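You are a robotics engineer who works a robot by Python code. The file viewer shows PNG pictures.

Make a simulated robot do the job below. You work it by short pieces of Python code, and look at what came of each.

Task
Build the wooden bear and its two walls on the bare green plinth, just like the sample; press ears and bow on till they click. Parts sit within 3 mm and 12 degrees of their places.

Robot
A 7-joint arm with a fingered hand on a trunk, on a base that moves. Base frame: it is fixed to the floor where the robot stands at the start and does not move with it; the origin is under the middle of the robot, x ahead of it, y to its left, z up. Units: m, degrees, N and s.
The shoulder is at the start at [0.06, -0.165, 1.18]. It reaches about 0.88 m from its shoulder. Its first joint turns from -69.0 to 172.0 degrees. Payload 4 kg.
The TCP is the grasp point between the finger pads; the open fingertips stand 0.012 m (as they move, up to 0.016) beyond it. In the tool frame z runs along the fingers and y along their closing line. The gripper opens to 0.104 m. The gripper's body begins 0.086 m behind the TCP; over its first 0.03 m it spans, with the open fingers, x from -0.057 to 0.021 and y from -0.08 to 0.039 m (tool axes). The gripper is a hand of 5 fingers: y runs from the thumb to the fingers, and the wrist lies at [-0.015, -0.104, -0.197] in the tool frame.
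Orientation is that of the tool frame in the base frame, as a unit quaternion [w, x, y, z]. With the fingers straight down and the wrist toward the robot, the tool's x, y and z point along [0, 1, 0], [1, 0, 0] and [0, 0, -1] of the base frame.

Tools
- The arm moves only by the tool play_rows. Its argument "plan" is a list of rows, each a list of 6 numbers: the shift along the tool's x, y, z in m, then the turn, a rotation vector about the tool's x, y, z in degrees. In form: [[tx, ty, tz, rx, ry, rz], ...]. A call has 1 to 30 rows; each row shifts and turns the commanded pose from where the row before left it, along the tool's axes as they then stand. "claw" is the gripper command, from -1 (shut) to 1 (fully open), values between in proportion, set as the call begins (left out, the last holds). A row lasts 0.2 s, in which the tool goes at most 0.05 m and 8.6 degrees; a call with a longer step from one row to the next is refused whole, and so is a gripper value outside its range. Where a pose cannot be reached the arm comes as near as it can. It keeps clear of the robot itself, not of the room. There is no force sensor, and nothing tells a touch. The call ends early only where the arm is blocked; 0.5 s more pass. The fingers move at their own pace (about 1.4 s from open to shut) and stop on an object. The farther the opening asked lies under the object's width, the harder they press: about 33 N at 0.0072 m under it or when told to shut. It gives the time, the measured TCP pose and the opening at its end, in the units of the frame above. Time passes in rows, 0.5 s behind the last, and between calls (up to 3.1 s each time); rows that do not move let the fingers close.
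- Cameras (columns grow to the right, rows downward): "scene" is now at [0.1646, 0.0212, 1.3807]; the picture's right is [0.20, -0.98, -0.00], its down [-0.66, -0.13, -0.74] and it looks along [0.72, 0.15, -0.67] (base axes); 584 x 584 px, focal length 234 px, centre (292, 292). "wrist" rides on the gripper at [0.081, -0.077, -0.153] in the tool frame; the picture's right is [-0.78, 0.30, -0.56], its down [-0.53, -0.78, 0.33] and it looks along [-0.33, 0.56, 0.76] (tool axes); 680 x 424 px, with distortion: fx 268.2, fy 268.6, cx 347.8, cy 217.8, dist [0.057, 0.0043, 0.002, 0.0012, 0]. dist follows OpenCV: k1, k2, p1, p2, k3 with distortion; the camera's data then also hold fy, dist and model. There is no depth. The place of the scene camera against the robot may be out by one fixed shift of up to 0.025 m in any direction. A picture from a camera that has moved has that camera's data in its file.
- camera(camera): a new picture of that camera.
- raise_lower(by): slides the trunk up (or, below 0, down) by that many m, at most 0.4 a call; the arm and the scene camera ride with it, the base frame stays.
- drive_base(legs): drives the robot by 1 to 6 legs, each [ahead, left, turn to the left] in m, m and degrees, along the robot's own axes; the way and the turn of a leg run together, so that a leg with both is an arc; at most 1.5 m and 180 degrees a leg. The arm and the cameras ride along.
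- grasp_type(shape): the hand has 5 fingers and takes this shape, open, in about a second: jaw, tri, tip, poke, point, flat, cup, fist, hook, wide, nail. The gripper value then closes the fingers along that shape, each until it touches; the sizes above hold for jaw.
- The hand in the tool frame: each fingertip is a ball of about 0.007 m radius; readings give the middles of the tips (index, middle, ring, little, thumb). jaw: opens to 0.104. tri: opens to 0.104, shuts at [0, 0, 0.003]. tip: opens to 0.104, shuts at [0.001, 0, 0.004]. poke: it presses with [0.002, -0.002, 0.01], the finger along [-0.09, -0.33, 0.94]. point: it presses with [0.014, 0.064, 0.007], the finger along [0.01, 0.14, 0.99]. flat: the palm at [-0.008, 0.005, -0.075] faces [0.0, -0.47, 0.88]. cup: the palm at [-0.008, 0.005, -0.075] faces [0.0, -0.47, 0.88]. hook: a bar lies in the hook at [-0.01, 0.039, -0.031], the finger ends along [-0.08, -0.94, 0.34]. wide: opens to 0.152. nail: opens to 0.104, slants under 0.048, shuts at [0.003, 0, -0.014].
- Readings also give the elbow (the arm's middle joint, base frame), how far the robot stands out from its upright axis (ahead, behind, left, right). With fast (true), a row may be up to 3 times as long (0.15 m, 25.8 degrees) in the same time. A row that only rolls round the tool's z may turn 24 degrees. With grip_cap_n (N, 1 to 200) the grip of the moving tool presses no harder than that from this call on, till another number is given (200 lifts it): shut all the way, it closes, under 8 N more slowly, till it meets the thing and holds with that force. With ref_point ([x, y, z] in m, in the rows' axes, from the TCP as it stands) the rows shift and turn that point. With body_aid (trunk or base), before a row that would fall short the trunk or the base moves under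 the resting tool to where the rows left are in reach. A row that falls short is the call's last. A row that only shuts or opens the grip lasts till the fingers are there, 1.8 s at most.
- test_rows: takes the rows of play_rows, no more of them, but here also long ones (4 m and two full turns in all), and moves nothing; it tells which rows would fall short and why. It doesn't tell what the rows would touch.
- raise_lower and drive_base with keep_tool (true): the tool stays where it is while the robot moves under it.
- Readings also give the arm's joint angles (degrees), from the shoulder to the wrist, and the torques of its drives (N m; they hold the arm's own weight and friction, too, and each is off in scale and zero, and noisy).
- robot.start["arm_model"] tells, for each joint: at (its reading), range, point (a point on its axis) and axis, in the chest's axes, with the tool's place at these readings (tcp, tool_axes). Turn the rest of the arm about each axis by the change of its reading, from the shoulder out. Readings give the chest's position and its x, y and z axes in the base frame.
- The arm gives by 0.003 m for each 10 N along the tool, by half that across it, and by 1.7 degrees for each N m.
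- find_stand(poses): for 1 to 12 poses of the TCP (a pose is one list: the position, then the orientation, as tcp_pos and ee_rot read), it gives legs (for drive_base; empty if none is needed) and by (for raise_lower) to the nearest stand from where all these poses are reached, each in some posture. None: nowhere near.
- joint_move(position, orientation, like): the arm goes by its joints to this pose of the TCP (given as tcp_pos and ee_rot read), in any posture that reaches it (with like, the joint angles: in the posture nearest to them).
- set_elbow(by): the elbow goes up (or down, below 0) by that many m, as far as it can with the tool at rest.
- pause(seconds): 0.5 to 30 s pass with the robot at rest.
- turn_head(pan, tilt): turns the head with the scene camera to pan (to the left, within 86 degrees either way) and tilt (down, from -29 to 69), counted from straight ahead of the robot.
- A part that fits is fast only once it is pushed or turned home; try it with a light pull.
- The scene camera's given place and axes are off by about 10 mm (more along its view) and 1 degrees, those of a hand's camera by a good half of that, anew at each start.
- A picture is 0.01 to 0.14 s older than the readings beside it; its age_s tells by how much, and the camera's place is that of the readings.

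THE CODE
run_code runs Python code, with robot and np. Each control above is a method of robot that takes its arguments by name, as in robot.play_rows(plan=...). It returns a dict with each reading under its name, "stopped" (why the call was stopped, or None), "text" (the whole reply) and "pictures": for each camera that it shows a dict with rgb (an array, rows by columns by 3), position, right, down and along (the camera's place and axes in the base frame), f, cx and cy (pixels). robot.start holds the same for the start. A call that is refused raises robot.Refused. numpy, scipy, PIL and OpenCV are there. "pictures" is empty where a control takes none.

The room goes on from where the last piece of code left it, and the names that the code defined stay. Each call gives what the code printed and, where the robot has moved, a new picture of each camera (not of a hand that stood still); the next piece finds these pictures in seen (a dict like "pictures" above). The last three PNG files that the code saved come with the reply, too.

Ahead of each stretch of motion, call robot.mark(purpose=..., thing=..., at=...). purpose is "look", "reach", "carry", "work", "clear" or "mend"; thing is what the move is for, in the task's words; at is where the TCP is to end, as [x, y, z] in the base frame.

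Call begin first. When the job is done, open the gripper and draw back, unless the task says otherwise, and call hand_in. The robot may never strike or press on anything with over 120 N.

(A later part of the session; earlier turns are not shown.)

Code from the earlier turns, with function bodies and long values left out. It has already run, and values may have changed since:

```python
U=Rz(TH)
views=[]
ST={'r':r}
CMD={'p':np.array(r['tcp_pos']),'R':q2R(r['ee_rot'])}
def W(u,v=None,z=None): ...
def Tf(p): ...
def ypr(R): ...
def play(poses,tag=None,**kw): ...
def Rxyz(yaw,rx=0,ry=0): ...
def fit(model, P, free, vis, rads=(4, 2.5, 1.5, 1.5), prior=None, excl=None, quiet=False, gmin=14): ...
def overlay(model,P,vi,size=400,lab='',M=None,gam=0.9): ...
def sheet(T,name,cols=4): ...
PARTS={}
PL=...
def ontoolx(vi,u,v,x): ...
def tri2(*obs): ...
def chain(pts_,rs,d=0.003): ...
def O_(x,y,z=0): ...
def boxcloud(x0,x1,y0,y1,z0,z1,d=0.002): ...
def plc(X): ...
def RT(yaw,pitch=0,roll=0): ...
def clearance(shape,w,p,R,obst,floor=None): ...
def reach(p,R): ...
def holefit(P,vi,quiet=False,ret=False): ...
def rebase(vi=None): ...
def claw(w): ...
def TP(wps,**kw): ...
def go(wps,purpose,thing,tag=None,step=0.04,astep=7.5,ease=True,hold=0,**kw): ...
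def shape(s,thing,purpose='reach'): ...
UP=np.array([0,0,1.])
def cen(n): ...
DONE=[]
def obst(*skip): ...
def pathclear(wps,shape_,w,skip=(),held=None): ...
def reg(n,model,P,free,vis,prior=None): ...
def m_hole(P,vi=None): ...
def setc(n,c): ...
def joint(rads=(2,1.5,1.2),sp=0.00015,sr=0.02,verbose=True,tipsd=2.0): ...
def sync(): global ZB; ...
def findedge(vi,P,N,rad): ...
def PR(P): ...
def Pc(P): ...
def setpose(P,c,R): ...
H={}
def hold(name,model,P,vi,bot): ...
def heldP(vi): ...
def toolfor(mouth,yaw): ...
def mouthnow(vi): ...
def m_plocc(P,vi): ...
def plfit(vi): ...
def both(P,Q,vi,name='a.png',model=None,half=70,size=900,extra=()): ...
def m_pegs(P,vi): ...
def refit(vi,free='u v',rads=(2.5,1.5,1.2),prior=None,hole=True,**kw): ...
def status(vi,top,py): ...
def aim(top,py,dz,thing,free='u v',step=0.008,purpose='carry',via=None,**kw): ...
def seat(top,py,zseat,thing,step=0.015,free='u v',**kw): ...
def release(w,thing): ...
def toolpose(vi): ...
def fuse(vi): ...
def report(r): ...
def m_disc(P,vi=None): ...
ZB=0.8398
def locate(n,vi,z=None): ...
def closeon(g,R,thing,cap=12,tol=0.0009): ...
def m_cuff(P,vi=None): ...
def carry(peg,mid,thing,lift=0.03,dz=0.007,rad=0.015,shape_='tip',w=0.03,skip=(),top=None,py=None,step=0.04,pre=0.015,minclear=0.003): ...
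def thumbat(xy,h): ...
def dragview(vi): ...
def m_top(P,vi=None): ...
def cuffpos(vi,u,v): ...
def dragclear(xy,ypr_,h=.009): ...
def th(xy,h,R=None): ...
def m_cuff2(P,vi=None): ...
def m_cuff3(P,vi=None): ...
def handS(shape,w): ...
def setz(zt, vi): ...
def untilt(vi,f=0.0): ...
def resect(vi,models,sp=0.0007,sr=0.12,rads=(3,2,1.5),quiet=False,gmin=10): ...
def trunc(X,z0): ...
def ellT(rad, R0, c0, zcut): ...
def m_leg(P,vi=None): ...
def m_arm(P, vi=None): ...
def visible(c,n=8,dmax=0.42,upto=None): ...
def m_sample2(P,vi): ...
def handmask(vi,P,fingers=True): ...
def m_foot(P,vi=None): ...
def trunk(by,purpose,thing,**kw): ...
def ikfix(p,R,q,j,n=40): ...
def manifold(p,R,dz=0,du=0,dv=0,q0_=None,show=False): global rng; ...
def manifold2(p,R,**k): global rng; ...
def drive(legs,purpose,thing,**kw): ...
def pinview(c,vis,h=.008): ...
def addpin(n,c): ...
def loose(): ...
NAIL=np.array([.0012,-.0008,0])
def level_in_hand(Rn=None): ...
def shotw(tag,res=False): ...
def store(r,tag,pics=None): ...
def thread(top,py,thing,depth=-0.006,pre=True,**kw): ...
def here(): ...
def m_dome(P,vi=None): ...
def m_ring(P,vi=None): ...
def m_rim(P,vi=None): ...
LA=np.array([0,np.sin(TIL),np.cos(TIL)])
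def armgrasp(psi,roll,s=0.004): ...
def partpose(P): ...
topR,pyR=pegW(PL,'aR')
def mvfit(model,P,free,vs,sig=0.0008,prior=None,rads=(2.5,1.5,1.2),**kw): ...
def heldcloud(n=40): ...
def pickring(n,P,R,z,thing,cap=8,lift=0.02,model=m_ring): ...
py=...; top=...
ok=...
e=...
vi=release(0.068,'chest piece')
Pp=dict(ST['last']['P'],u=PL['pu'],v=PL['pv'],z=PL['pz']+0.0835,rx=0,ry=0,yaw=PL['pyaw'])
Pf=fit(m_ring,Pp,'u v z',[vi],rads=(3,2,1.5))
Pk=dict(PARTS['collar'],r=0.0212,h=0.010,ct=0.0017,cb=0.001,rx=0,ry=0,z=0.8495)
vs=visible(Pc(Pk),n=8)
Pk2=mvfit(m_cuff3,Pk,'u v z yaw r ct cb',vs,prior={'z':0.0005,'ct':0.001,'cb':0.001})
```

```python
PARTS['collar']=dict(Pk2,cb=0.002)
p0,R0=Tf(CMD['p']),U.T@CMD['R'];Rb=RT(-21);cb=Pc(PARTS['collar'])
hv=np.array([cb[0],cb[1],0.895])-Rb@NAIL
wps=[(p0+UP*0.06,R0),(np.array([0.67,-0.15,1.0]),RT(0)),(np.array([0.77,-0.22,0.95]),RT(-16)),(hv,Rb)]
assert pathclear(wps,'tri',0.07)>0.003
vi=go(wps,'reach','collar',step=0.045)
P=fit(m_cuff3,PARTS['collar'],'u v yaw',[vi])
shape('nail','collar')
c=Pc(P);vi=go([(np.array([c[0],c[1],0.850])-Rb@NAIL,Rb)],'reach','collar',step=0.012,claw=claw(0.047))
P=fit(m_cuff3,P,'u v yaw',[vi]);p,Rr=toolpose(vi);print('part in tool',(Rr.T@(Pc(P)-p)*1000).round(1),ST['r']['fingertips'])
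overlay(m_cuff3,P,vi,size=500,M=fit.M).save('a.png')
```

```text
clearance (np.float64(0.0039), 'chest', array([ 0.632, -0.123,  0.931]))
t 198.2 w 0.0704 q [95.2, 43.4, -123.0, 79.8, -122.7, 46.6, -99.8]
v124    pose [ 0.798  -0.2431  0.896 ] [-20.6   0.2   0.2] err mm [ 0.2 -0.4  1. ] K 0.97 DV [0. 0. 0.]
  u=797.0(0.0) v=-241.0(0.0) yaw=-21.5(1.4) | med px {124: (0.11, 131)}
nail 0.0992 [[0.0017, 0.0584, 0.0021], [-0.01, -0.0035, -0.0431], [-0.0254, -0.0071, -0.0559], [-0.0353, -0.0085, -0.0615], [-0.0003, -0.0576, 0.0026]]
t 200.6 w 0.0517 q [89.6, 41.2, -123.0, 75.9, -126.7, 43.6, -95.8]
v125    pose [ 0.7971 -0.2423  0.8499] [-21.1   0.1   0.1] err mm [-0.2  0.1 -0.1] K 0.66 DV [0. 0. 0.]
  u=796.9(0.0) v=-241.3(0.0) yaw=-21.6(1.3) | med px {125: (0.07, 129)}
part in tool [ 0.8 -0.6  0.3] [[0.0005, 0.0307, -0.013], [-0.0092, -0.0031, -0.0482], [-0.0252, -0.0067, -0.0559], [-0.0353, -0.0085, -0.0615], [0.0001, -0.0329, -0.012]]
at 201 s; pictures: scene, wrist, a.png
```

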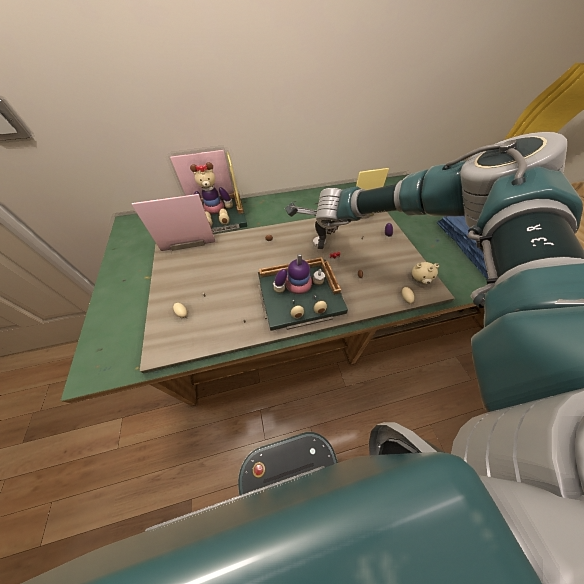

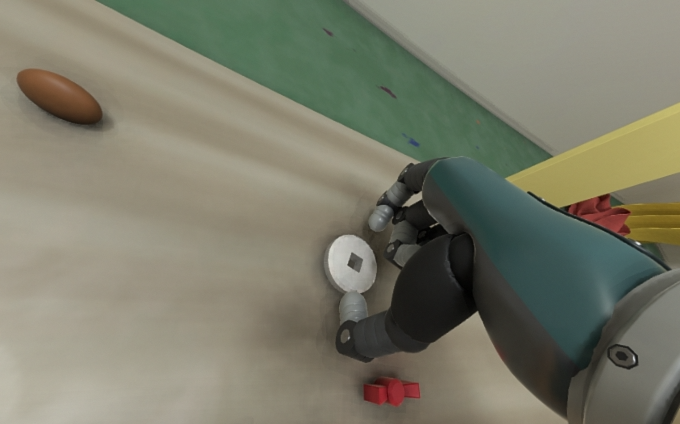

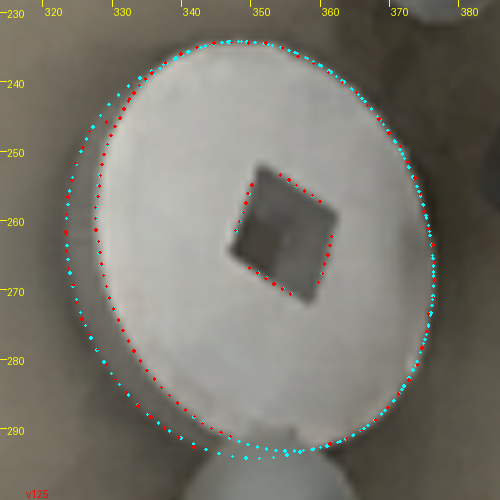

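```python
c=Pc(P);g=np.array([c[0],c[1],0.8322])-Rb@NAIL
vi=go([(g,Rb)],'reach','collar',step=0.008,ease=False)
P=fit(m_cuff3,P,'u v yaw',[vi]);p,Rr=toolpose(vi);e=Rr.T@(Pc(P)-p);print('part in tool',(e*1000).round(1),ST['r']['fingertips'])
assert abs(e[0]-0.0015)<0.0015
vi=closeon(Tf(CMD['p']),U.T@CMD['R'],'collar',cap=6)
P=fit(m_cuff3,P,'u v yaw',[vi]);hold('collar',m_cuff3,P,vi,[0,0,-0.01])
overlay(m_cuff3,P,vi,size=500,M=fit.M).save('a.png')
p0,R0=Tf(CMD['p']),U.T@CMD['R']
vi=go([(p0+UP*0.012,R0)],'carry','collar',step=0.006,ease=False)
P=refit(vi,'u v z rx ry yaw',hole=False,prior={'z':0.001})
overlay(m_cuff3,P,vi,size=500,M=fit.M).save('b.png');print(ST['r']['fingertips'],ST['r']['width'])
```

```text
t 201.5 w 0.0479 q [87.2, 39.6, -123.8, 73.1, -128.0, 41.3, -94.1]
v126    pose [ 0.7978 -0.2434  0.8323] [-21.1   0.2   0.2] err mm [ 0.6 -0.7  0.1] K 0.46 DV [0. 0. 0.]
  u=796.5(0.0) v=-241.6(0.0) yaw=-22.3(1.2) | med px {126: (0.1, 109)}
part in tool [  1.3  -1.8 -17.2] [[0.0006, 0.031, -0.0144], [-0.0087, -0.0026, -0.0465], [-0.0252, -0.0067, -0.0559], [-0.0361, -0.0088, -0.0611], [0.0012, -0.0308, -0.0141]]
   corr mm 0.0
t 202.7 w 0.0375 q [87.0, 39.5, -123.8, 73.1, -128.2, 41.3, -93.8]
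[0.0019, 0.0259, -0.0143] [-0.0091, -0.003, -0.0515] [0.0013, -0.0274, -0.0154]
v127    pose [ 0.799  -0.2423  0.8316] [-21.1   0.1   0.2] err mm [ 1.5  0.8 -0.7] K 0 DV [0. 0. 0.]
  u=798.6(0.0) v=-241.1(0.0) yaw=-21.9(1.3) | med px {127: (0.09, 105)}
   in hand: origin [  1.   -0.7 -18. ] mouth [ 0.9 -0.8 -8. ]
t 203.8 w 0.0368 q [88.4, 40.2, -123.6, 74.4, -127.4, 42.3, -94.7]
v128    pose [ 0.7992 -0.2424  0.8423] [-21.1   0.1   0.2] err mm [ 1.7  0.6 -2. ] K 0.35 DV [0. 0. 0.]
  u=799.2(0.1) v=-241.0(0.2) z=859.5(0.3) rx=0.0(0.3) ry=1.3(0.3) yaw=-23.3(1.2) | med px {128: (0.1, 110)}
   slip mm [ 0.36  0.25 -0.67] deg [np.float64(0.1), np.float64(1.3), np.float64(-1.4)]
   in hand: origin [  1.3  -0.5 -17.3] mouth [ 1.2 -0.7 -7.3]
[[0.0016, 0.0258, -0.0129], [-0.0081, -0.0026, -0.056], [-0.0256, -0.0044, -0.0624], [-0.0364, -0.0056, -0.0691], [0.0022, -0.0275, -0.0146]] 0.0368
at 204 s; pictures: scene, wrist, a.png, b.png
```

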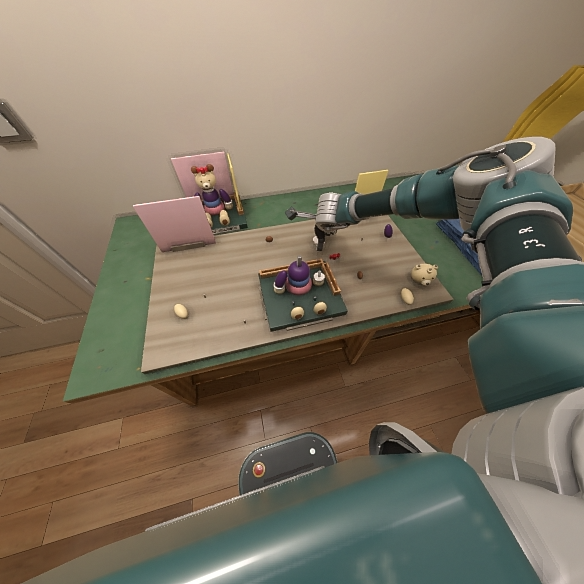

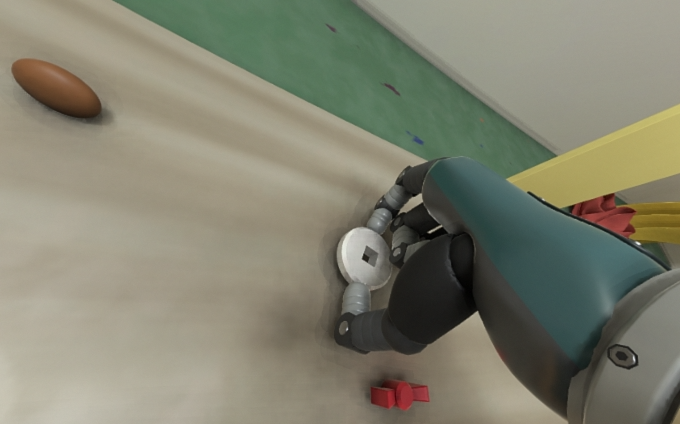

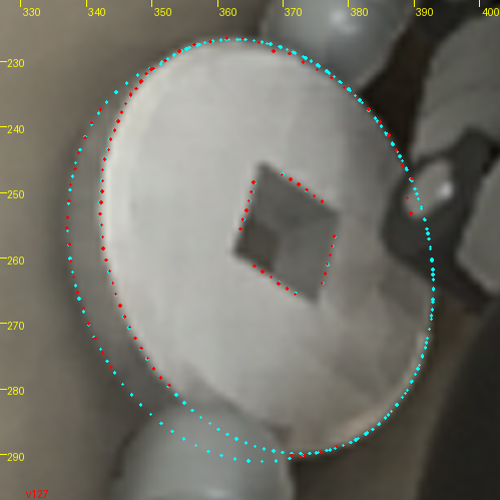

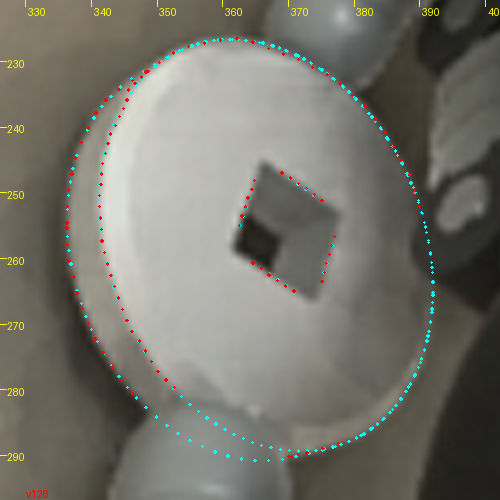

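```python
vi,top,py=carry('post',[(0.765,-0.215,0.94),(0.675,-0.15,0.995)],'collar',lift=0.025,dz=0.008,rad=0.021,shape_='nail',w=0.037,step=0.035)
P=refit(vi,'u v z rx ry yaw',hole=False,prior={'z':0.0005});print(holefit(P,vi))
status(vi,top,py)
both(P,PL,vi,half=80)
print(ST['r']['fingertips'],ST['r']['width'])
```

```text
hover [ 0.6311 -0.1223  0.9795] [1.5761 1.3    0.6323]
clearance (np.float64(0.013699999999999999), 'post', array([ 0.631, -0.122,  0.979]))
t 206.3 w 0.0375 q [108.1, 54.6, -122.7, 124.3, -132.6, 59.5, -94.8]
v129    pose [ 0.6336 -0.1209  0.9792] [1.2 1.2 0.4] err mm [ 2.5  1.4 -0.3] K 0.98 DV [0.1 0.1 0.6]
  u=632.9(0.2) v=-119.9(0.2) z=996.7(0.3) rx=-0.1(0.4) ry=-0.6(0.3) yaw=-0.8(1.4) | med px {129: (0.07, 105)}
   slip mm [ 0.15 -0.23  0.17] deg [np.float64(0.1), np.float64(-0.7), np.float64(0.3)]
   in hand: origin [  1.1  -0.3 -17.5] mouth [ 1.  -0.4 -7.5]
  hole v129: du=-0.07 dv=-0.04 yaw=-0.3(0.7) size=10.71 blur=0.55 rms=16.1 n=861
(np.float64(-0.25090551819963525), np.float64(0.7102913900930258), array([ 0.6328, -0.1199,  0.9967]))
>> mouth-target mm [2.8  1.25 7.91] tilt -0.1 -0.6 yaw err -0.1
[[0.0022, 0.0261, -0.0133], [-0.0097, -0.0031, -0.054], [-0.0248, -0.0065, -0.0625], [-0.0375, -0.0073, -0.068], [0.0022, -0.0275, -0.0146]] 0.0375
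at 206 s; pictures: scene, wrist, a.png
```

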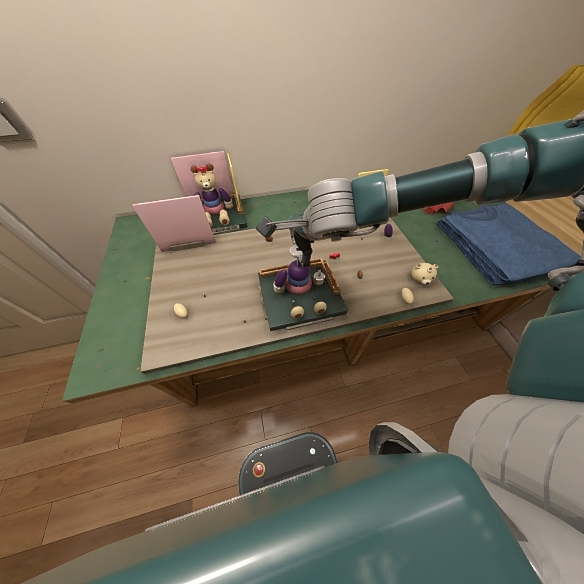

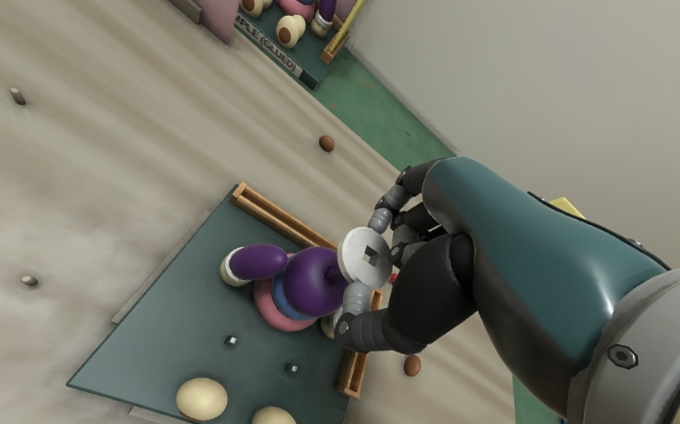

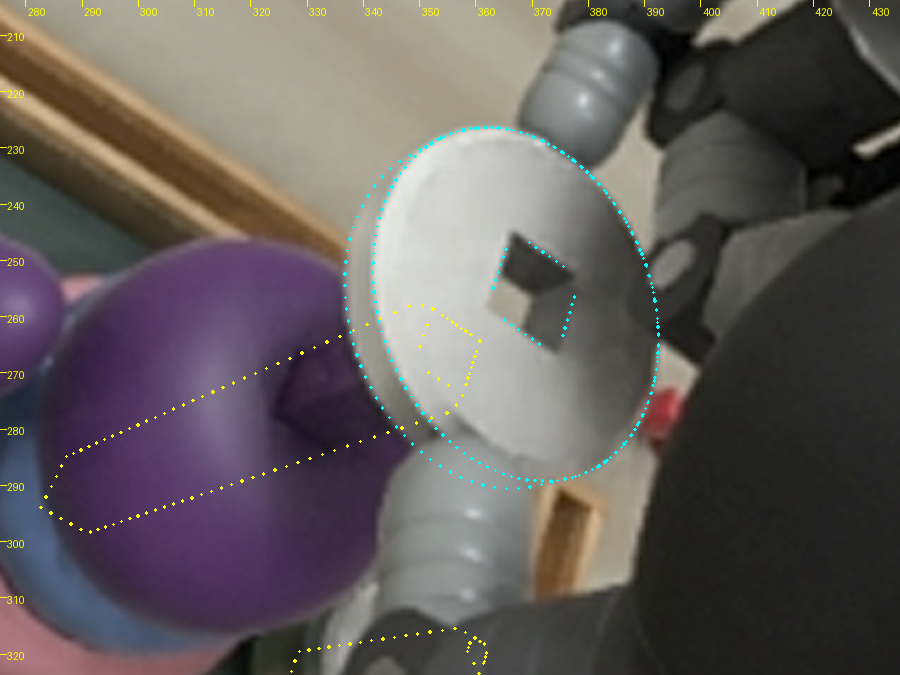

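```python
kw=dict(free='u v yaw',hole=False)
vi,e=aim(top,py,0.003,'collar',**kw)
ok=False
if np.hypot(*e[:2])<0.001:
    vi,e,ok=thread(top,py,'collar',depth=-0.007,pre=False,**kw)
if ok:
    p0,R0=Tf(CMD['p']),U.T@CMD['R'];d=0.021+e[2]
    vi=go([(p0-UP*d-np.r_[e[:2]*0.4,0],R0)],'carry','collar',step=0.007,ease=False)
    P=refit(vi,'u v yaw',hole=False);e=status(vi,top,py)
both(heldP(vi),PL,vi,half=80);print(ST['r']['fingertips'])
```

```text
t 207.0 w 0.0375 q [107.7, 55.2, -123.0, 124.3, -132.3, 58.7, -95.6]
v130    pose [ 0.6287 -0.1231  0.9746] [1.5 0.4 0.7] err mm [-2.  -1.   0.3] K 0.51 DV [0.  0.2 0.1]
  u=628.2(0.0) v=-122.2(0.0) yaw=-0.4(1.4) | med px {130: (0.09, 109)}
   slip mm [-0.01 -0.01  0.  ] deg [np.float64(0.0), np.float64(0.0), np.float64(-0.0)]
   in hand: origin [  1.1  -0.4 -17.5] mouth [ 1.  -0.5 -7.5]
>> mouth-target mm [-2.02 -1.    3.31] tilt 0.1 0.2 yaw err 0.2
[[0.0022, 0.0261, -0.0133], [-0.0097, -0.0031, -0.054], [-0.0256, -0.0061, -0.0614], [-0.0375, -0.0073, -0.068], [0.0022, -0.0275, -0.0146]]
at 207 s; pictures: scene, wrist, a.png
```

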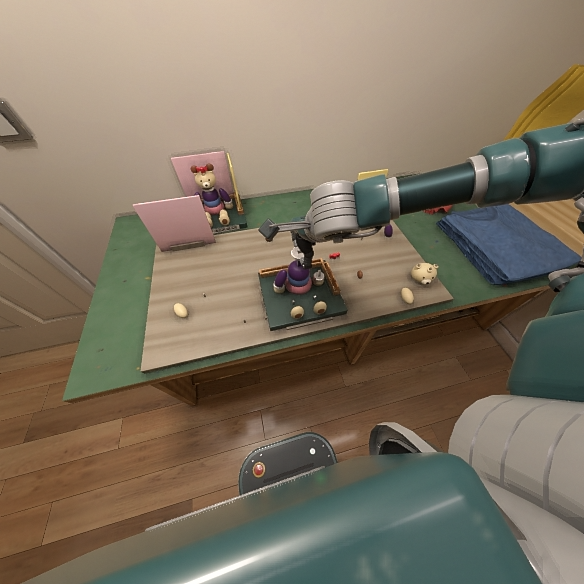

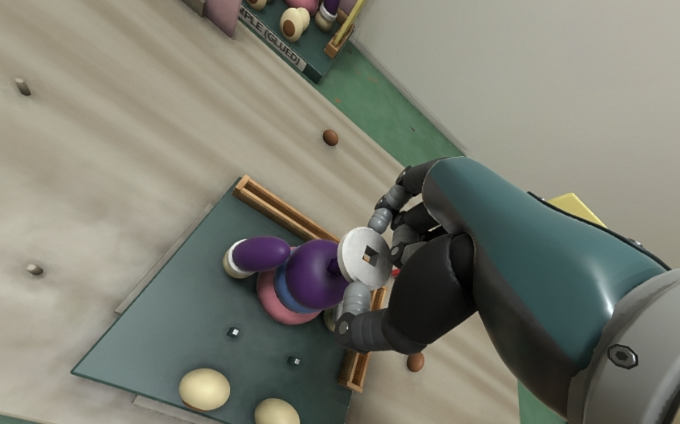

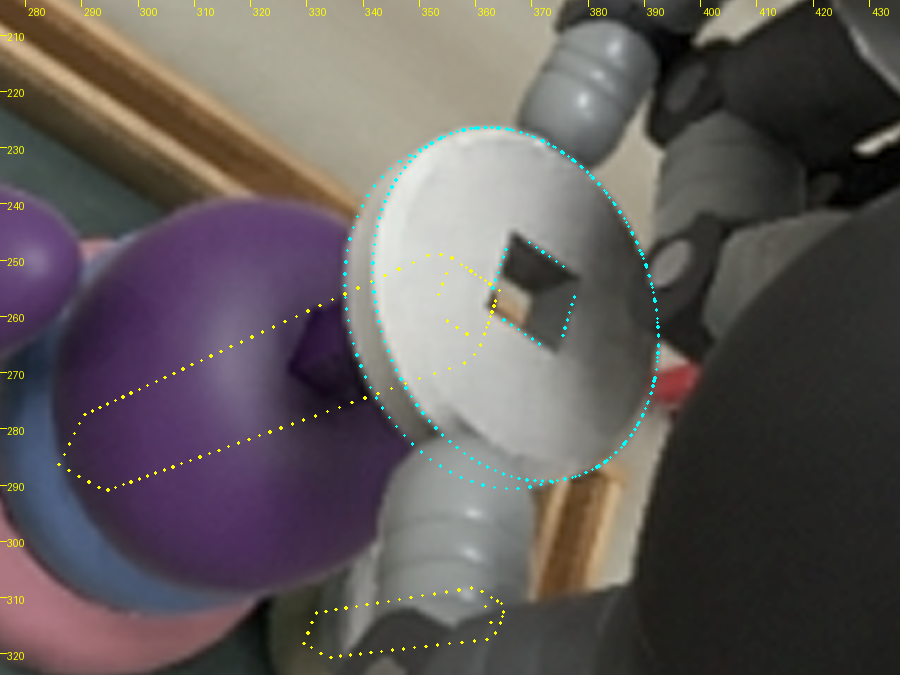

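```python
def nudge(d,thing,purpose='carry',step=0.006,**kw):
    p0,R0=Tf(CMD['p']),U.T@CMD['R']
    vi=go([(p0+np.array(d),R0)],purpose,thing,step=step,ease=False)
    refit(vi,**kw);return vi
vi=nudge([0.0016,0.0008,-0.001],'collar',**kw);e=status(vi,top,py)
ok=False
if np.hypot(*e[:2])<0.001:
    c0=H['c'].copy();vi=nudge([-e[0]*.6,-e[1]*.6,-0.009],'collar',step=0.004,**kw);e=status(vi,top,py);ok=e[2]<-0.005 and np.linalg.norm(H['c']-c0)<0.0015
if ok:
    vi=nudge([-e[0]*.4,-e[1]*.4,-0.021-e[2]],'collar',step=0.007,**kw);e=status(vi,top,py)
both(heldP(vi),PL,vi,half=80);print(ST['r']['fingertips'])
```

```text
t 207.6 w 0.0375 q [107.5, 54.9, -123.0, 123.9, -132.2, 58.6, -95.5]
v131    pose [ 0.6304 -0.121   0.9758] [1.5 0.4 0.7] err mm [-0.9  0.8  2.3] K 0.35 DV [ 0.8 -0.6 -1.3]
  u=629.9(0.0) v=-120.1(0.0) yaw=-0.8(1.3) | med px {131: (0.09, 109)}
   slip mm [-0.   -0.01  0.  ] deg [np.float64(0.0), np.float64(0.0), np.float64(-0.3)]
   in hand: origin [  1.1  -0.4 -17.5] mouth [ 1.  -0.5 -7.5]
>> mouth-target mm [-0.31  1.1   4.46] tilt 0.2 0.2 yaw err -0.1
[[0.0022, 0.0261, -0.0133], [-0.0092, -0.0034, -0.0529], [-0.0256, -0.0061, -0.0614], [-0.0356, -0.0063, -0.067], [0.0022, -0.0275, -0.0146]]
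at 208 s; pictures: scene, wrist, a.png
```

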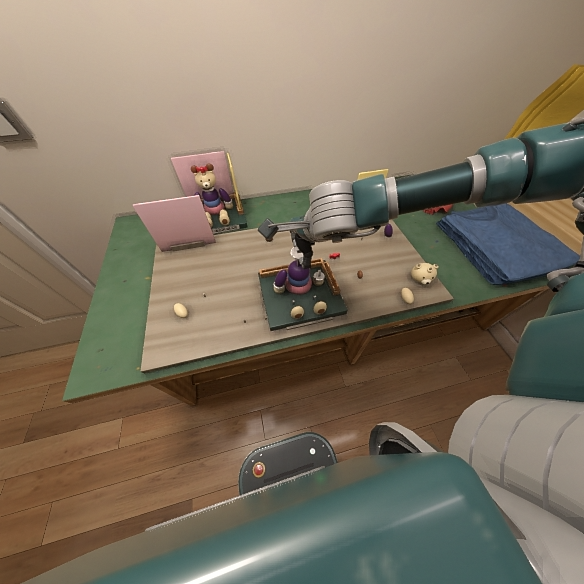

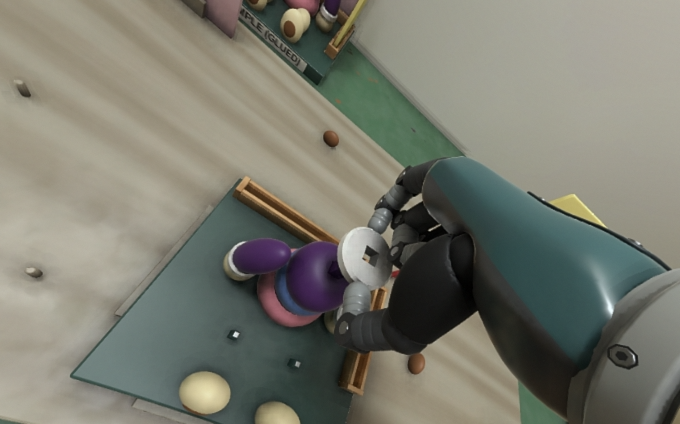

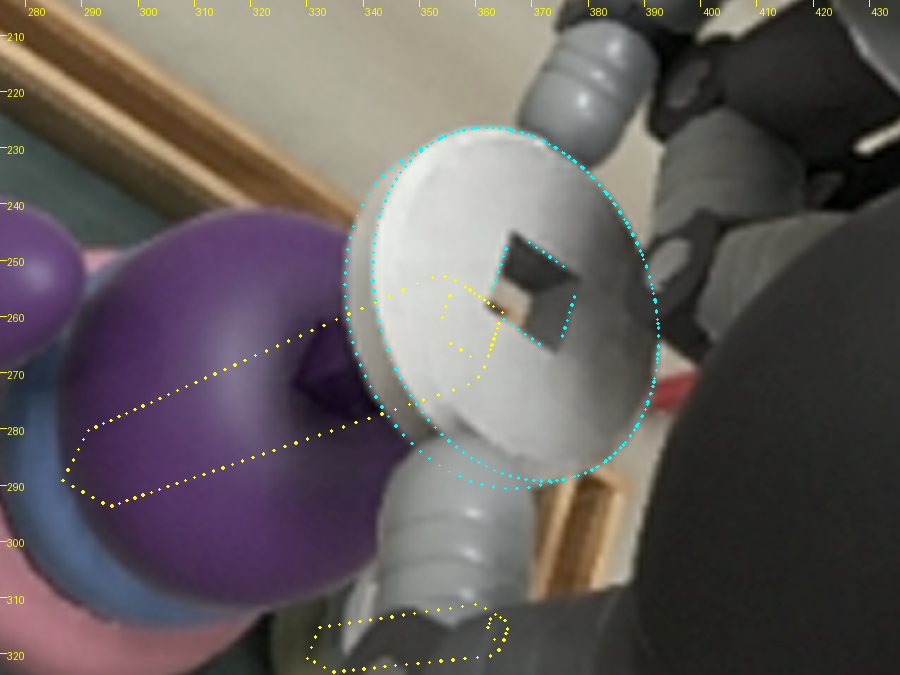

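```python
c0=H['c'].copy();vi=nudge([0,-0.0005,-0.0105],'collar',step=0.004,**kw);e=status(vi,top,py);ok=e[2]<-0.005 and np.linalg.norm(H['c']-c0)<0.0015
if ok:
    vi=nudge([-e[0]*.4,-e[1]*.4,-0.021-e[2]],'collar',step=0.007,**kw);e=status(vi,top,py)
both(heldP(vi),PL,vi,half=80);print(ST['r']['fingertips'])
```

```text
t 208.5 w 0.0375 q [105.9, 54.7, -123.2, 123.4, -134.0, 58.0, -94.7]
v132    pose [ 0.6308 -0.1227  0.9633] [1.6 0.4 0.7] err mm [-0.2 -0.7 -0.5] K 0.3 DV [0.3 0.  0.7]
  u=630.3(0.0) v=-121.8(0.0) yaw=-0.4(1.5) | med px {132: (0.11, 108)}
   slip mm [-0.05  0.02  0.  ] deg [np.float64(0.0), np.float64(0.0), np.float64(0.4)]
   in hand: origin [  1.1  -0.4 -17.5] mouth [ 1.  -0.5 -7.5]
>> mouth-target mm [ 0.07 -0.58 -8.01] tilt 0.1 0.2 yaw err 0.3
t 209.2 w 0.0375 q [103.9, 54.3, -123.4, 122.9, -136.5, 57.5, -93.2]
v133    pose [ 0.6305 -0.1219  0.9498] [1.5 0.3 0.7] err mm [-0.3  0.1 -0.8] K 0.29 DV [0.  0.2 0.5]
  u=630.1(0.0) v=-121.0(0.0) yaw=-1.1(1.8) | med px {133: (0.1, 98)}
   slip mm [ 0.05 -0.    0.  ] deg [np.float64(0.0), np.float64(0.0), np.float64(-0.7)]
   in hand: origin [  1.1  -0.4 -17.5] mouth [ 1.  -0.5 -7.5]
>> mouth-target mm [ -0.15   0.22 -21.47] tilt 0.1 0.2 yaw err -0.4
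[[0.0022, 0.0261, -0.0133], [-0.0092, -0.0034, -0.0529], [-0.0256, -0.0061, -0.0614], [-0.0356, -0.0063, -0.067], [0.0022, -0.0275, -0.0146]]
at 209 s; pictures: scene, wrist, a.png
```

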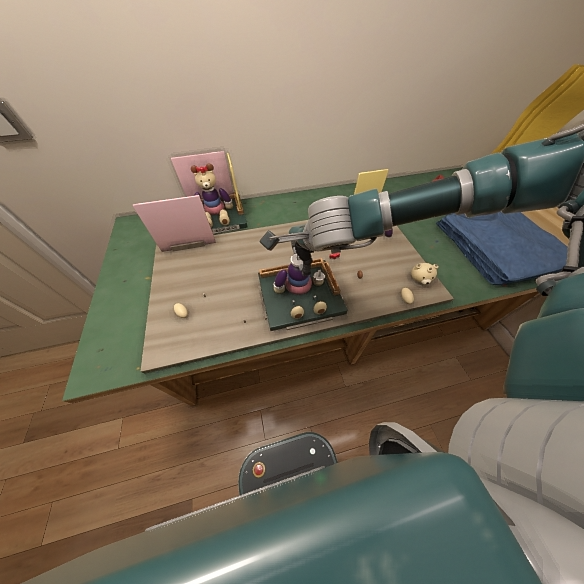

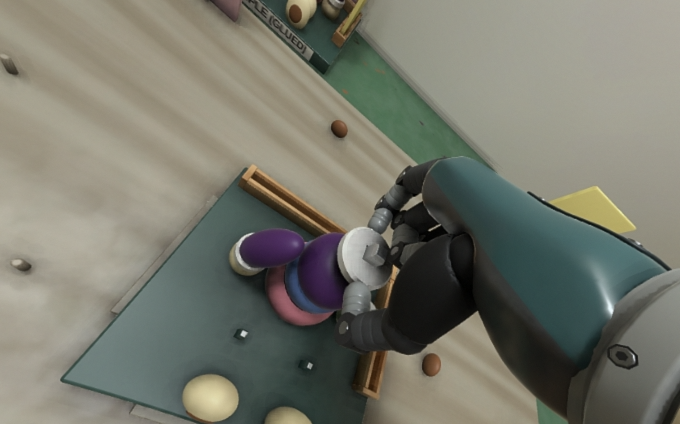

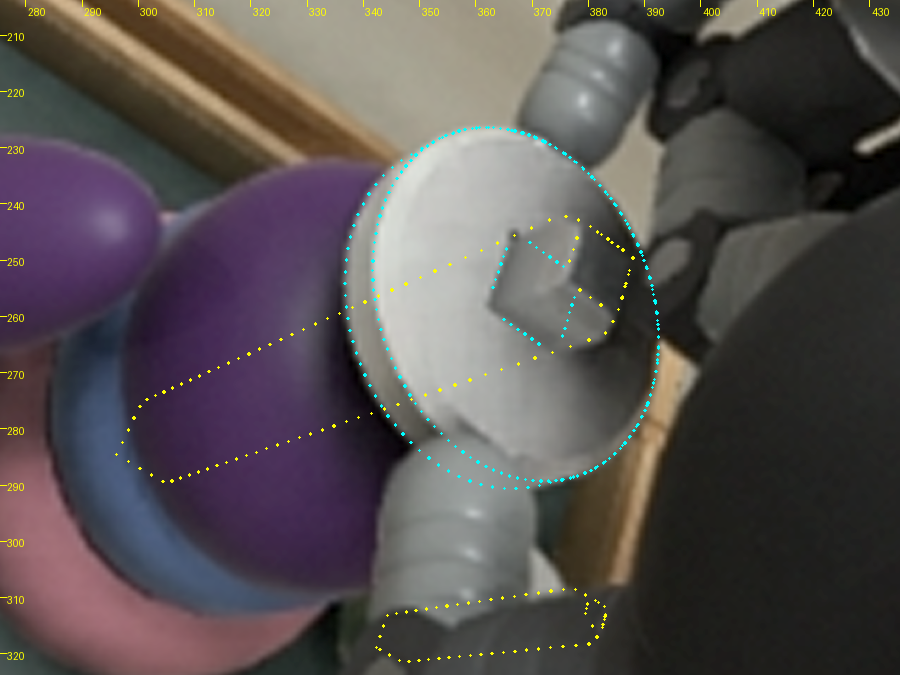

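```python
p0,R0=Tf(CMD['p']),U.T@CMD['R']
robot.mark(purpose='clear',thing='collar',at=[float(x) for x in W(p0+UP*0.03)])
r=play([(W(p0+UP*d),U@R0) for d in(0.0005,0.003,0.008,0.018,0.03)],claw=claw(0.047))
ST['last']=dict(H);H.clear();DONE.append('collar');vi=shotw('collar released')
Pp=dict(ST['last']['P'],u=PL['pu'],v=PL['pv'],z=PL['pz']+0.094,rx=0,ry=0,yaw=PL['pyaw'])
Pf=fit(m_cuff3,Pp,'u v z',[vi],rads=(3,2,1.5));print('seat err mm',((Pc(Pf)-Pc(Pp))*1000).round(1))
both(Pp,PL,vi,model=m_cuff3,half=80)
P=PARTS['armR'];vs=visible(Pc(P),n=8);print(vs)
Pa=mvfit(m_arm,P,'u v z yaw',vs,prior={'z':0.0005})
RpR=Rxyz(pyR);cR=np.array([topR[0],topR[1],PL['pz']+0.033])-RpR@np.array([0,-0.0052,-0.0165])
for psi in (-45,-30,-15,0):
  for roll in (-20,-12,-4):
    g,Rg=armgrasp(psi,roll,0.007);c_,R_=partpose(Pa)
    print(psi,roll,'axis in tool',(Rg.T@LA).round(2),'cl',[(round(a*1000,1),b) for dz in(0.002,0.01) for a,b in [clearance('tri',0.04,cR+RpR@g+UP*dz,RpR@Rg,obst('armR','aR'))]],'pick',np.round(clearance('tri',0.05,c_+R_@g,R_@Rg,obst('armR'),ZB)[0]*1000,1),manifold(c_+R_@g,R_@Rg)[0],manifold(cR+RpR@g,RpR@Rg)[0])
```

```text
t 211.2 w 0.0472 q [108.7, 55.1, -123.1, 124.3, -131.2, 58.7, -96.0]
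v134    pose [ 0.6309 -0.1224  0.9798] [1.6 0.5 0.7] err mm [ 0.1 -0.4 -0.5] K 0.42 DV [0.3 0.1 0.3]
  u=630.9(0.2) v=-121.3(0.1) z=955.0(0.4) | med px {134: (0.15, 114)}
seat err mm [ 0.8 -0.1 -0.6]
[9, 8, 23]
{'u': 775.9, 'v': -483.4, 'z': 856.0, 'yaw': -0.1} {9: [0.1, 0.0, 0.2], 8: [-0.1, 0.4, 0.2], 23: [0.1, -0.4, -0.5]}
   res {9: (0.07, 53), 8: (0.15, 45), 23: (0.12, 36)}
-45 -20 axis in tool [-0.09  0.   -1.  ] cl [(np.float64(-1.5), 'chest'), (np.float64(0.3), 'collar')] pick 7.5 24.9 13.7
-45 -12 axis in tool [ 0.05  0.   -1.  ] cl [(np.float64(1.0), 'chest'), (np.float64(2.4), 'chest')] pick 7.5 23.5 15.5
-45 -4 axis in tool [ 0.18  0.   -0.98] cl [(np.float64(2.8), 'chest'), (np.float64(3.5), 'chest')] pick 7.5 21.1 18.2
-30 -20 axis in tool [-0.04 -0.   -1.  ] cl [(np.float64(7.8), 'chest'), (np.float64(9.3), 'chest')] pick 9.8 24.3 18.3
-30 -12 axis in tool [ 0.1 -0.  -1. ] cl [(np.float64(9.4), 'chest'), (np.float64(10.2), 'chest')] pick 9.8 25.9 22.7
-30 -4 axis in tool [ 0.24  0.   -0.97] cl [(np.float64(10.5), 'chest'), (np.float64(10.4), 'chest')] pick 9.8 28.5 18.5
-15 -20 axis in tool [-0.01  0.   -1.  ] cl [(np.float64(12.3), 'post'), (np.float64(16.5), 'chest')] pick 12.4 30.1 22.1
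-15 -12 axis in tool [ 0.13  0.   -0.99] cl [(np.float64(15.6), 'chest'), (np.float64(16.8), 'chest')] pick 12.4 35.8 20.1
-15 -4 axis in tool [ 0.27 -0.   -0.96] cl [(np.float64(16.0), 'chest'), (np.float64(16.6), 'chest')] pick 12.4 26.9 17.1
0 -20 axis in tool [ 0.  0. -1.] cl [(np.float64(6.9), 'chest'), (np.float64(9.0), 'chest')] pick 12.6 17.1 21.5
0 -12 axis in tool [ 0.14  0.   -0.99] cl [(np.float64(8.4), 'chest'), (np.float64(9.6), 'chest')] pick 13.6 -3.4 22.1
0 -4 axis in tool [ 0.28  0.   -0.96] cl [(np.float64(9.1), 'chest'), (np.float64(9.6), 'chest')] pick 14.7 -20.0 22.3
at 211 s; pictures: scene, wrist, a.png
```

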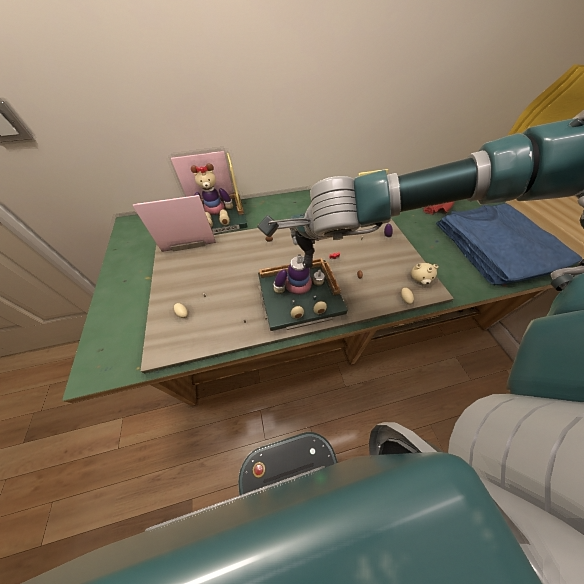

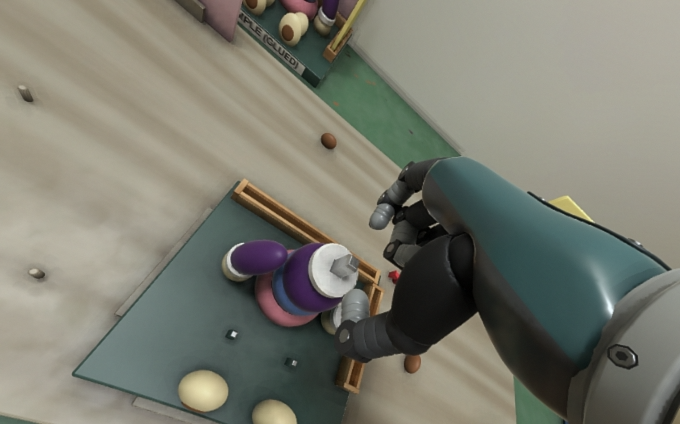

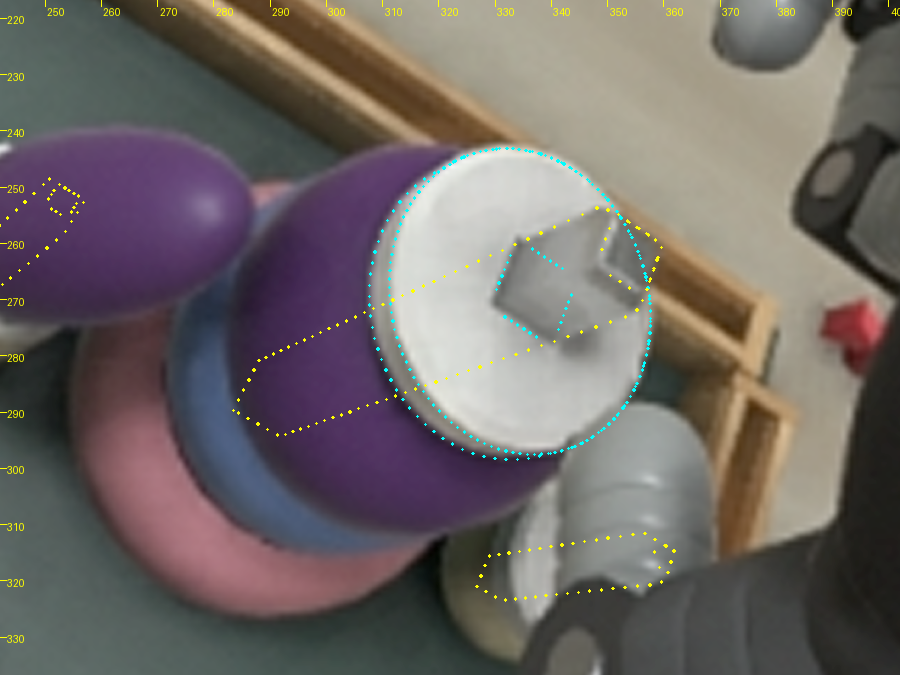

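```python
print(list(obst()))
PARTS['armR']=Pa
p0,R0=Tf(CMD['p']),U.T@CMD['R']
g,Rg=armgrasp(-15,-19,0.006);c_,R_=partpose(Pa);pk=(c_+R_@g,R_@Rg)
hv=pk[0]-pk[1][:,2]*0.055
wps=[(p0+[0.005,-0.015,0.015],R0),(np.array([0.73,-0.36,0.98]),RT(-10,3,-13)),(hv,pk[1])]
print(ypr(U@pk[1]),hv)
assert pathclear(wps,'nail',0.047)>0.004
vi=go(wps,'reach','right arm',step=0.045)
shape('tri','right arm')
P=fit(m_arm,Pa,'u v',[vi],gmin=8)
overlay(m_arm,P,vi,size=500,M=fit.M).save('a.png')
```

```text
['post', 'slotB', 'slotS', 'aL', 'aR', 'lL', 'lR', 'fL', 'fR', 'pin_footL', 'pin_footR', 'pin_armL', 'legL', 'legR', 'armR', 'earL', 'earR', 'head', 'studs', 'bow', 'pwall', 'ywall', 'handR', 'cuffR', 'handL', 'footL', 'footR', 'cuffL', 'pink', 'armL', 'blue', 'chest', 'collar']
[-14.235    5.1274 -19.    ] [ 0.7763 -0.4619  0.9163]
clearance (np.float64(0.0233), 'post', array([ 0.632, -0.125,  0.984]))
t 213.6 w 0.0472 q [94.9, 58.0, -123.3, 72.1, -129.6, 41.1, -126.3]
v135    pose [ 0.7753 -0.4637  0.9154] [-14.2   4.9 -18.7] err mm [-1.  -1.8 -0.8] K 0.99 DV [0. 0. 0.]
tri 0.0944 [[0.009, 0.0542, 0.0041], [-0.0084, 0.0548, 0.004], [-0.0244, -0.0073, -0.0564], [-0.0374, -0.0071, -0.062], [0.0008, -0.0585, 0.0024]]
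  u=775.9(0.1) v=-482.8(0.1) | med px {135: (0.09, 51)}
at 215 s; pictures: scene, wrist, a.png
```

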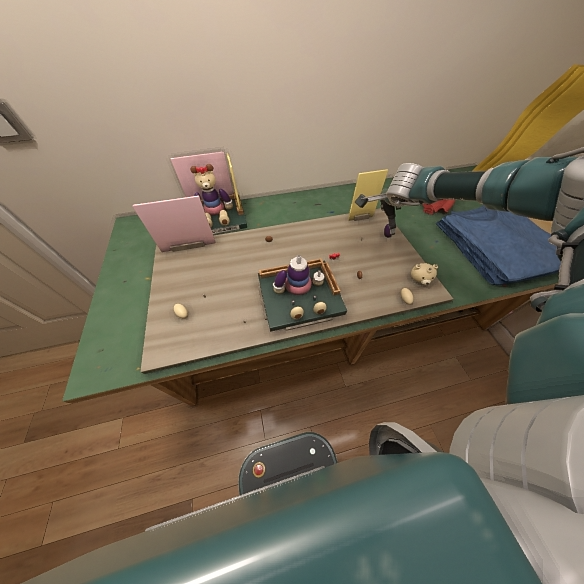

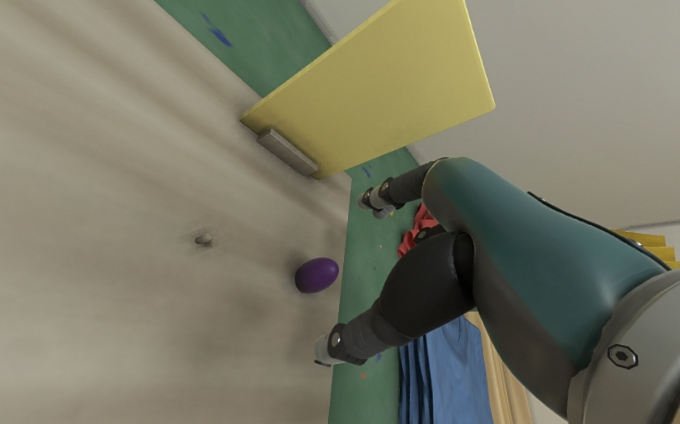

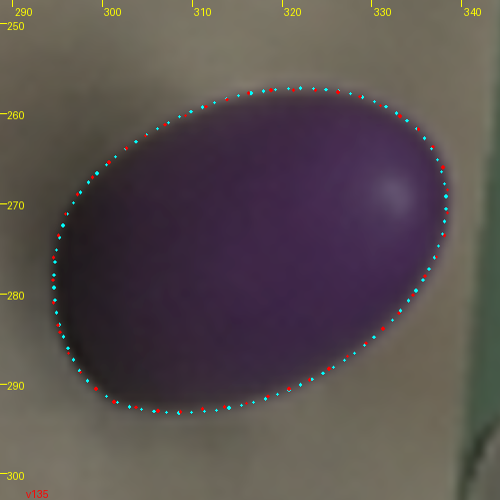

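```python
P=fit(m_arm,P,'u v yaw',[vi],gmin=8);P['yaw']=P['yaw']*0.3
c_,R_=partpose(P);pk=(c_+R_@g,R_@Rg)
vi=go([pk],'reach','right arm',step=0.015,claw=claw(0.05))
P=fit(m_arm,P,'u v',[vi],gmin=8);p,Rr=toolpose(vi);e=Rr.T@(Pc(P)+PR(P)@LA*0.006-p);print('grip point in tool mm',(e*1000).round(1))
assert abs(e[0])<0.002 and abs(e[1])<0.003
PARTS['armR']=P;addpin('armR',Pc(P)+[0,-0.0052,0])
vi=closeon(Tf(CMD['p']),U.T@CMD['R'],'right arm',cap=8)
P=fit(m_arm,P,'u v',[vi],gmin=8);hold('armR',m_arm,P,vi,[0,-0.0052,-0.0165])
overlay(m_arm,P,vi,size=500,M=fit.M).save('a.png')
p0,R0=Tf(CMD['p']),U.T@CMD['R']
vi=go([(p0+UP*0.026,R0)],'carry','right arm',step=0.009,ease=False)
P=refit(vi,'u v z rx ry',hole=False,prior={'z':0.001,'rx':1.5,'ry':1.5},gmin=8)
overlay(m_arm,P,vi,size=500,M=fit.M).save('b.png')
print(ST['r']['fingertips'],ST['r']['width'])
```

```text
u=775.9(0.1) v=-482.8(0.1) yaw=-0.3(0.9) | med px {135: (0.09, 51)}
t 218.2 w 0.0485 q [87.3, 54.8, -123.0, 64.4, -132.7, 34.7, -122.2]
v136    pose [ 0.778  -0.4778  0.8642] [-14.2   5.4 -19.1] err mm [ 1.6  2.1 -0.2] K 0.7 DV [0. 0. 0.]
  u=775.1(0.1) v=-481.7(0.1) | med px {136: (0.15, 66)}
grip point in tool mm [-1.5 -2.6  3.1]
   corr mm 0.0
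t 219.9 w 0.0218 q [87.3, 54.8, -123.0, 64.4, -132.7, 34.7, -122.2]
[0.009, 0.0135, 0.0045] [-0.0086, 0.0163, 0.0025] [0.0, -0.0227, 0.0023]
v137    pose [ 0.778  -0.478   0.8645] [-14.2   5.4 -19.1] err mm [0.5 0.4 0.2] K 0 DV [0. 0. 0.]
  u=774.5(0.1) v=-481.5(0.1) | med px {137: (0.11, 49)}
   in hand: origin [-1.3 -3.4  9.2] mouth [-0.6 -3.7 26.4]
t 221.0 w 0.019 q [90.8, 56.7, -122.8, 67.4, -130.9, 37.3, -125.3]
v138    pose [ 0.7781 -0.4776  0.8921] [-14.3   5.4 -19.1] err mm [0.6 0.8 1.8] K 0.51 DV [0. 0. 0.]
  u=775.4(0.3) v=-481.7(0.8) z=883.4(0.6) rx=1.4(0.6) ry=-0.1(0.4) | med px {138: (0.09, 50)}
   slip mm [ 0.8  -0.65 -0.21] deg [np.float64(1.4), np.float64(-0.1), np.float64(0.0)]
   in hand: origin [-1.6 -2.5  9.6] mouth [-0.5 -2.9 26.8]
[[0.009, 0.0135, 0.0045], [-0.0092, 0.0156, 0.004], [-0.0245, -0.0075, -0.0631], [-0.0366, -0.0069, -0.0675], [0.0002, -0.021, 0.0033]] 0.019
at 221 s; pictures: scene, wrist, a.png, b.png
```

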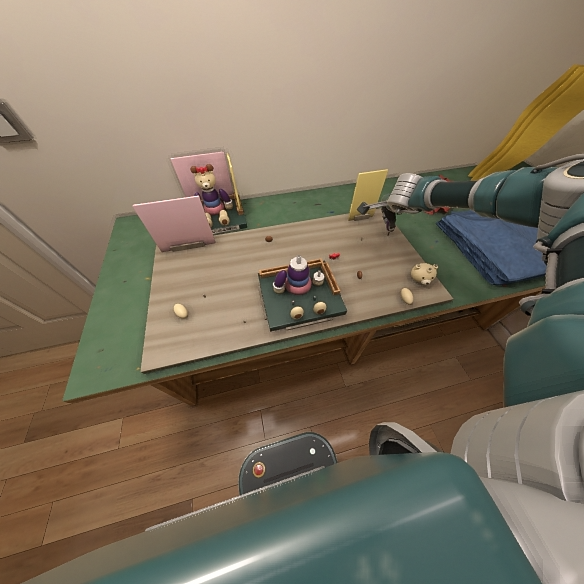

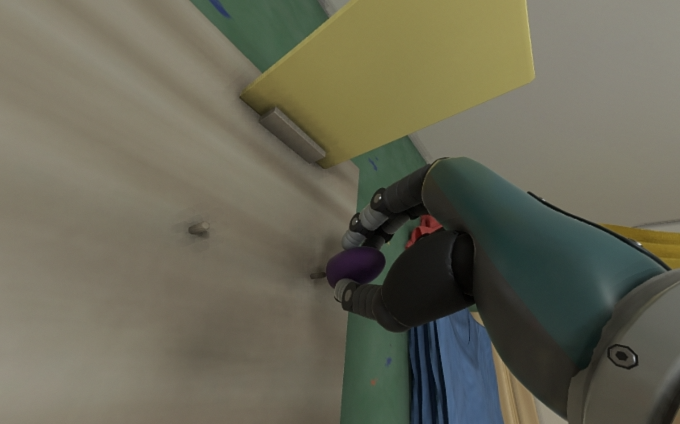

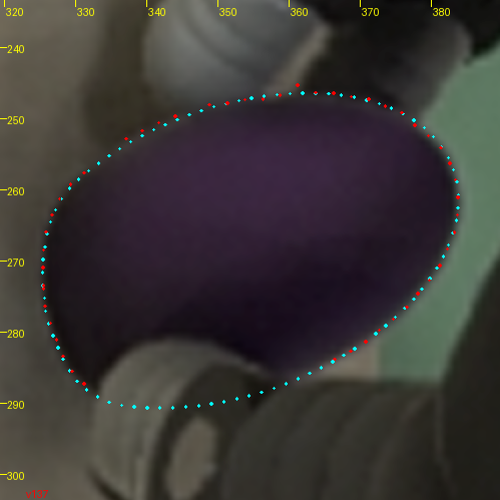

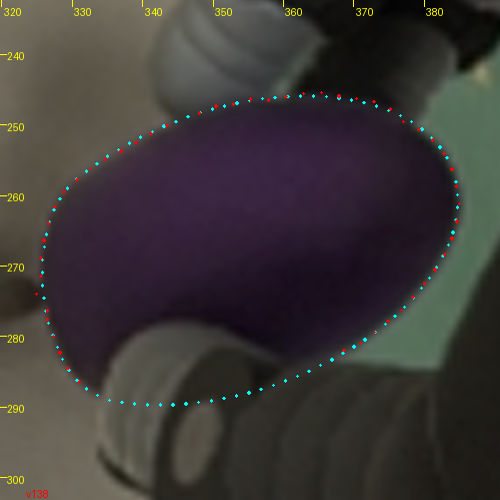

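```python
untilt(vi,0.4)
top,py=topR,pyR
ph,Rh=toolfor(top+UP*0.011,py);p0,R0=Tf(CMD['p']),U.T@CMD['R'];print(ph,ypr(U@Rh),ypr(U@R0))
wps=[(p0+[-0.01,0.02,0.035],R0),(np.array([0.69,-0.30,0.97]),R0),(ph+[0.003,-0.015,0.014],Rh),(ph,Rh)]
assert pathclear(wps,'tri',0.022,['armR','pin_armR'],held=heldcloud())>0.004
vi=go(wps,'carry','right arm')
kwa=dict(free='u v z rx ry',hole=False,prior={'z':0.0004,'rx':0.7,'ry':0.7},gmin=8)
P=refit(vi,**kwa);status(vi,top,py)
both(P,PL,vi,half=80)
```

```text
[ 0.6243 -0.1678  0.953 ] [-14.7283   5.4704 -19.6649] [-14.2262   5.3316 -19.0953]
clearance (np.float64(0.011), 'aR', array([ 0.624, -0.168,  0.953]))
t 223.9 w 0.017 q [98.8, 45.6, -119.3, 122.8, -138.8, 90.7, -84.7]
v139    pose [ 0.6232 -0.1685  0.9539] [-14.6   5.7 -19.6] err mm [-1.1 -0.6  0.9] K 0.98 DV [0.4 0.  0.4]
  u=620.3(0.2) v=-172.6(0.5) z=945.0(0.4) rx=-2.0(0.4) ry=0.4(0.3) | med px {139: (0.08, 49)}
   slip mm [-0.07 -0.02 -0.18] deg [np.float64(-2.0), np.float64(0.6), np.float64(0.0)]
   in hand: origin [-1.6 -2.6  9.8] mouth [-1.4 -2.9 27. ]
>> mouth-target mm [-1.27 -1.24 11.88] tilt -2.0 0.4 yaw err 0.1
at 224 s; pictures: scene, wrist, a.png
```

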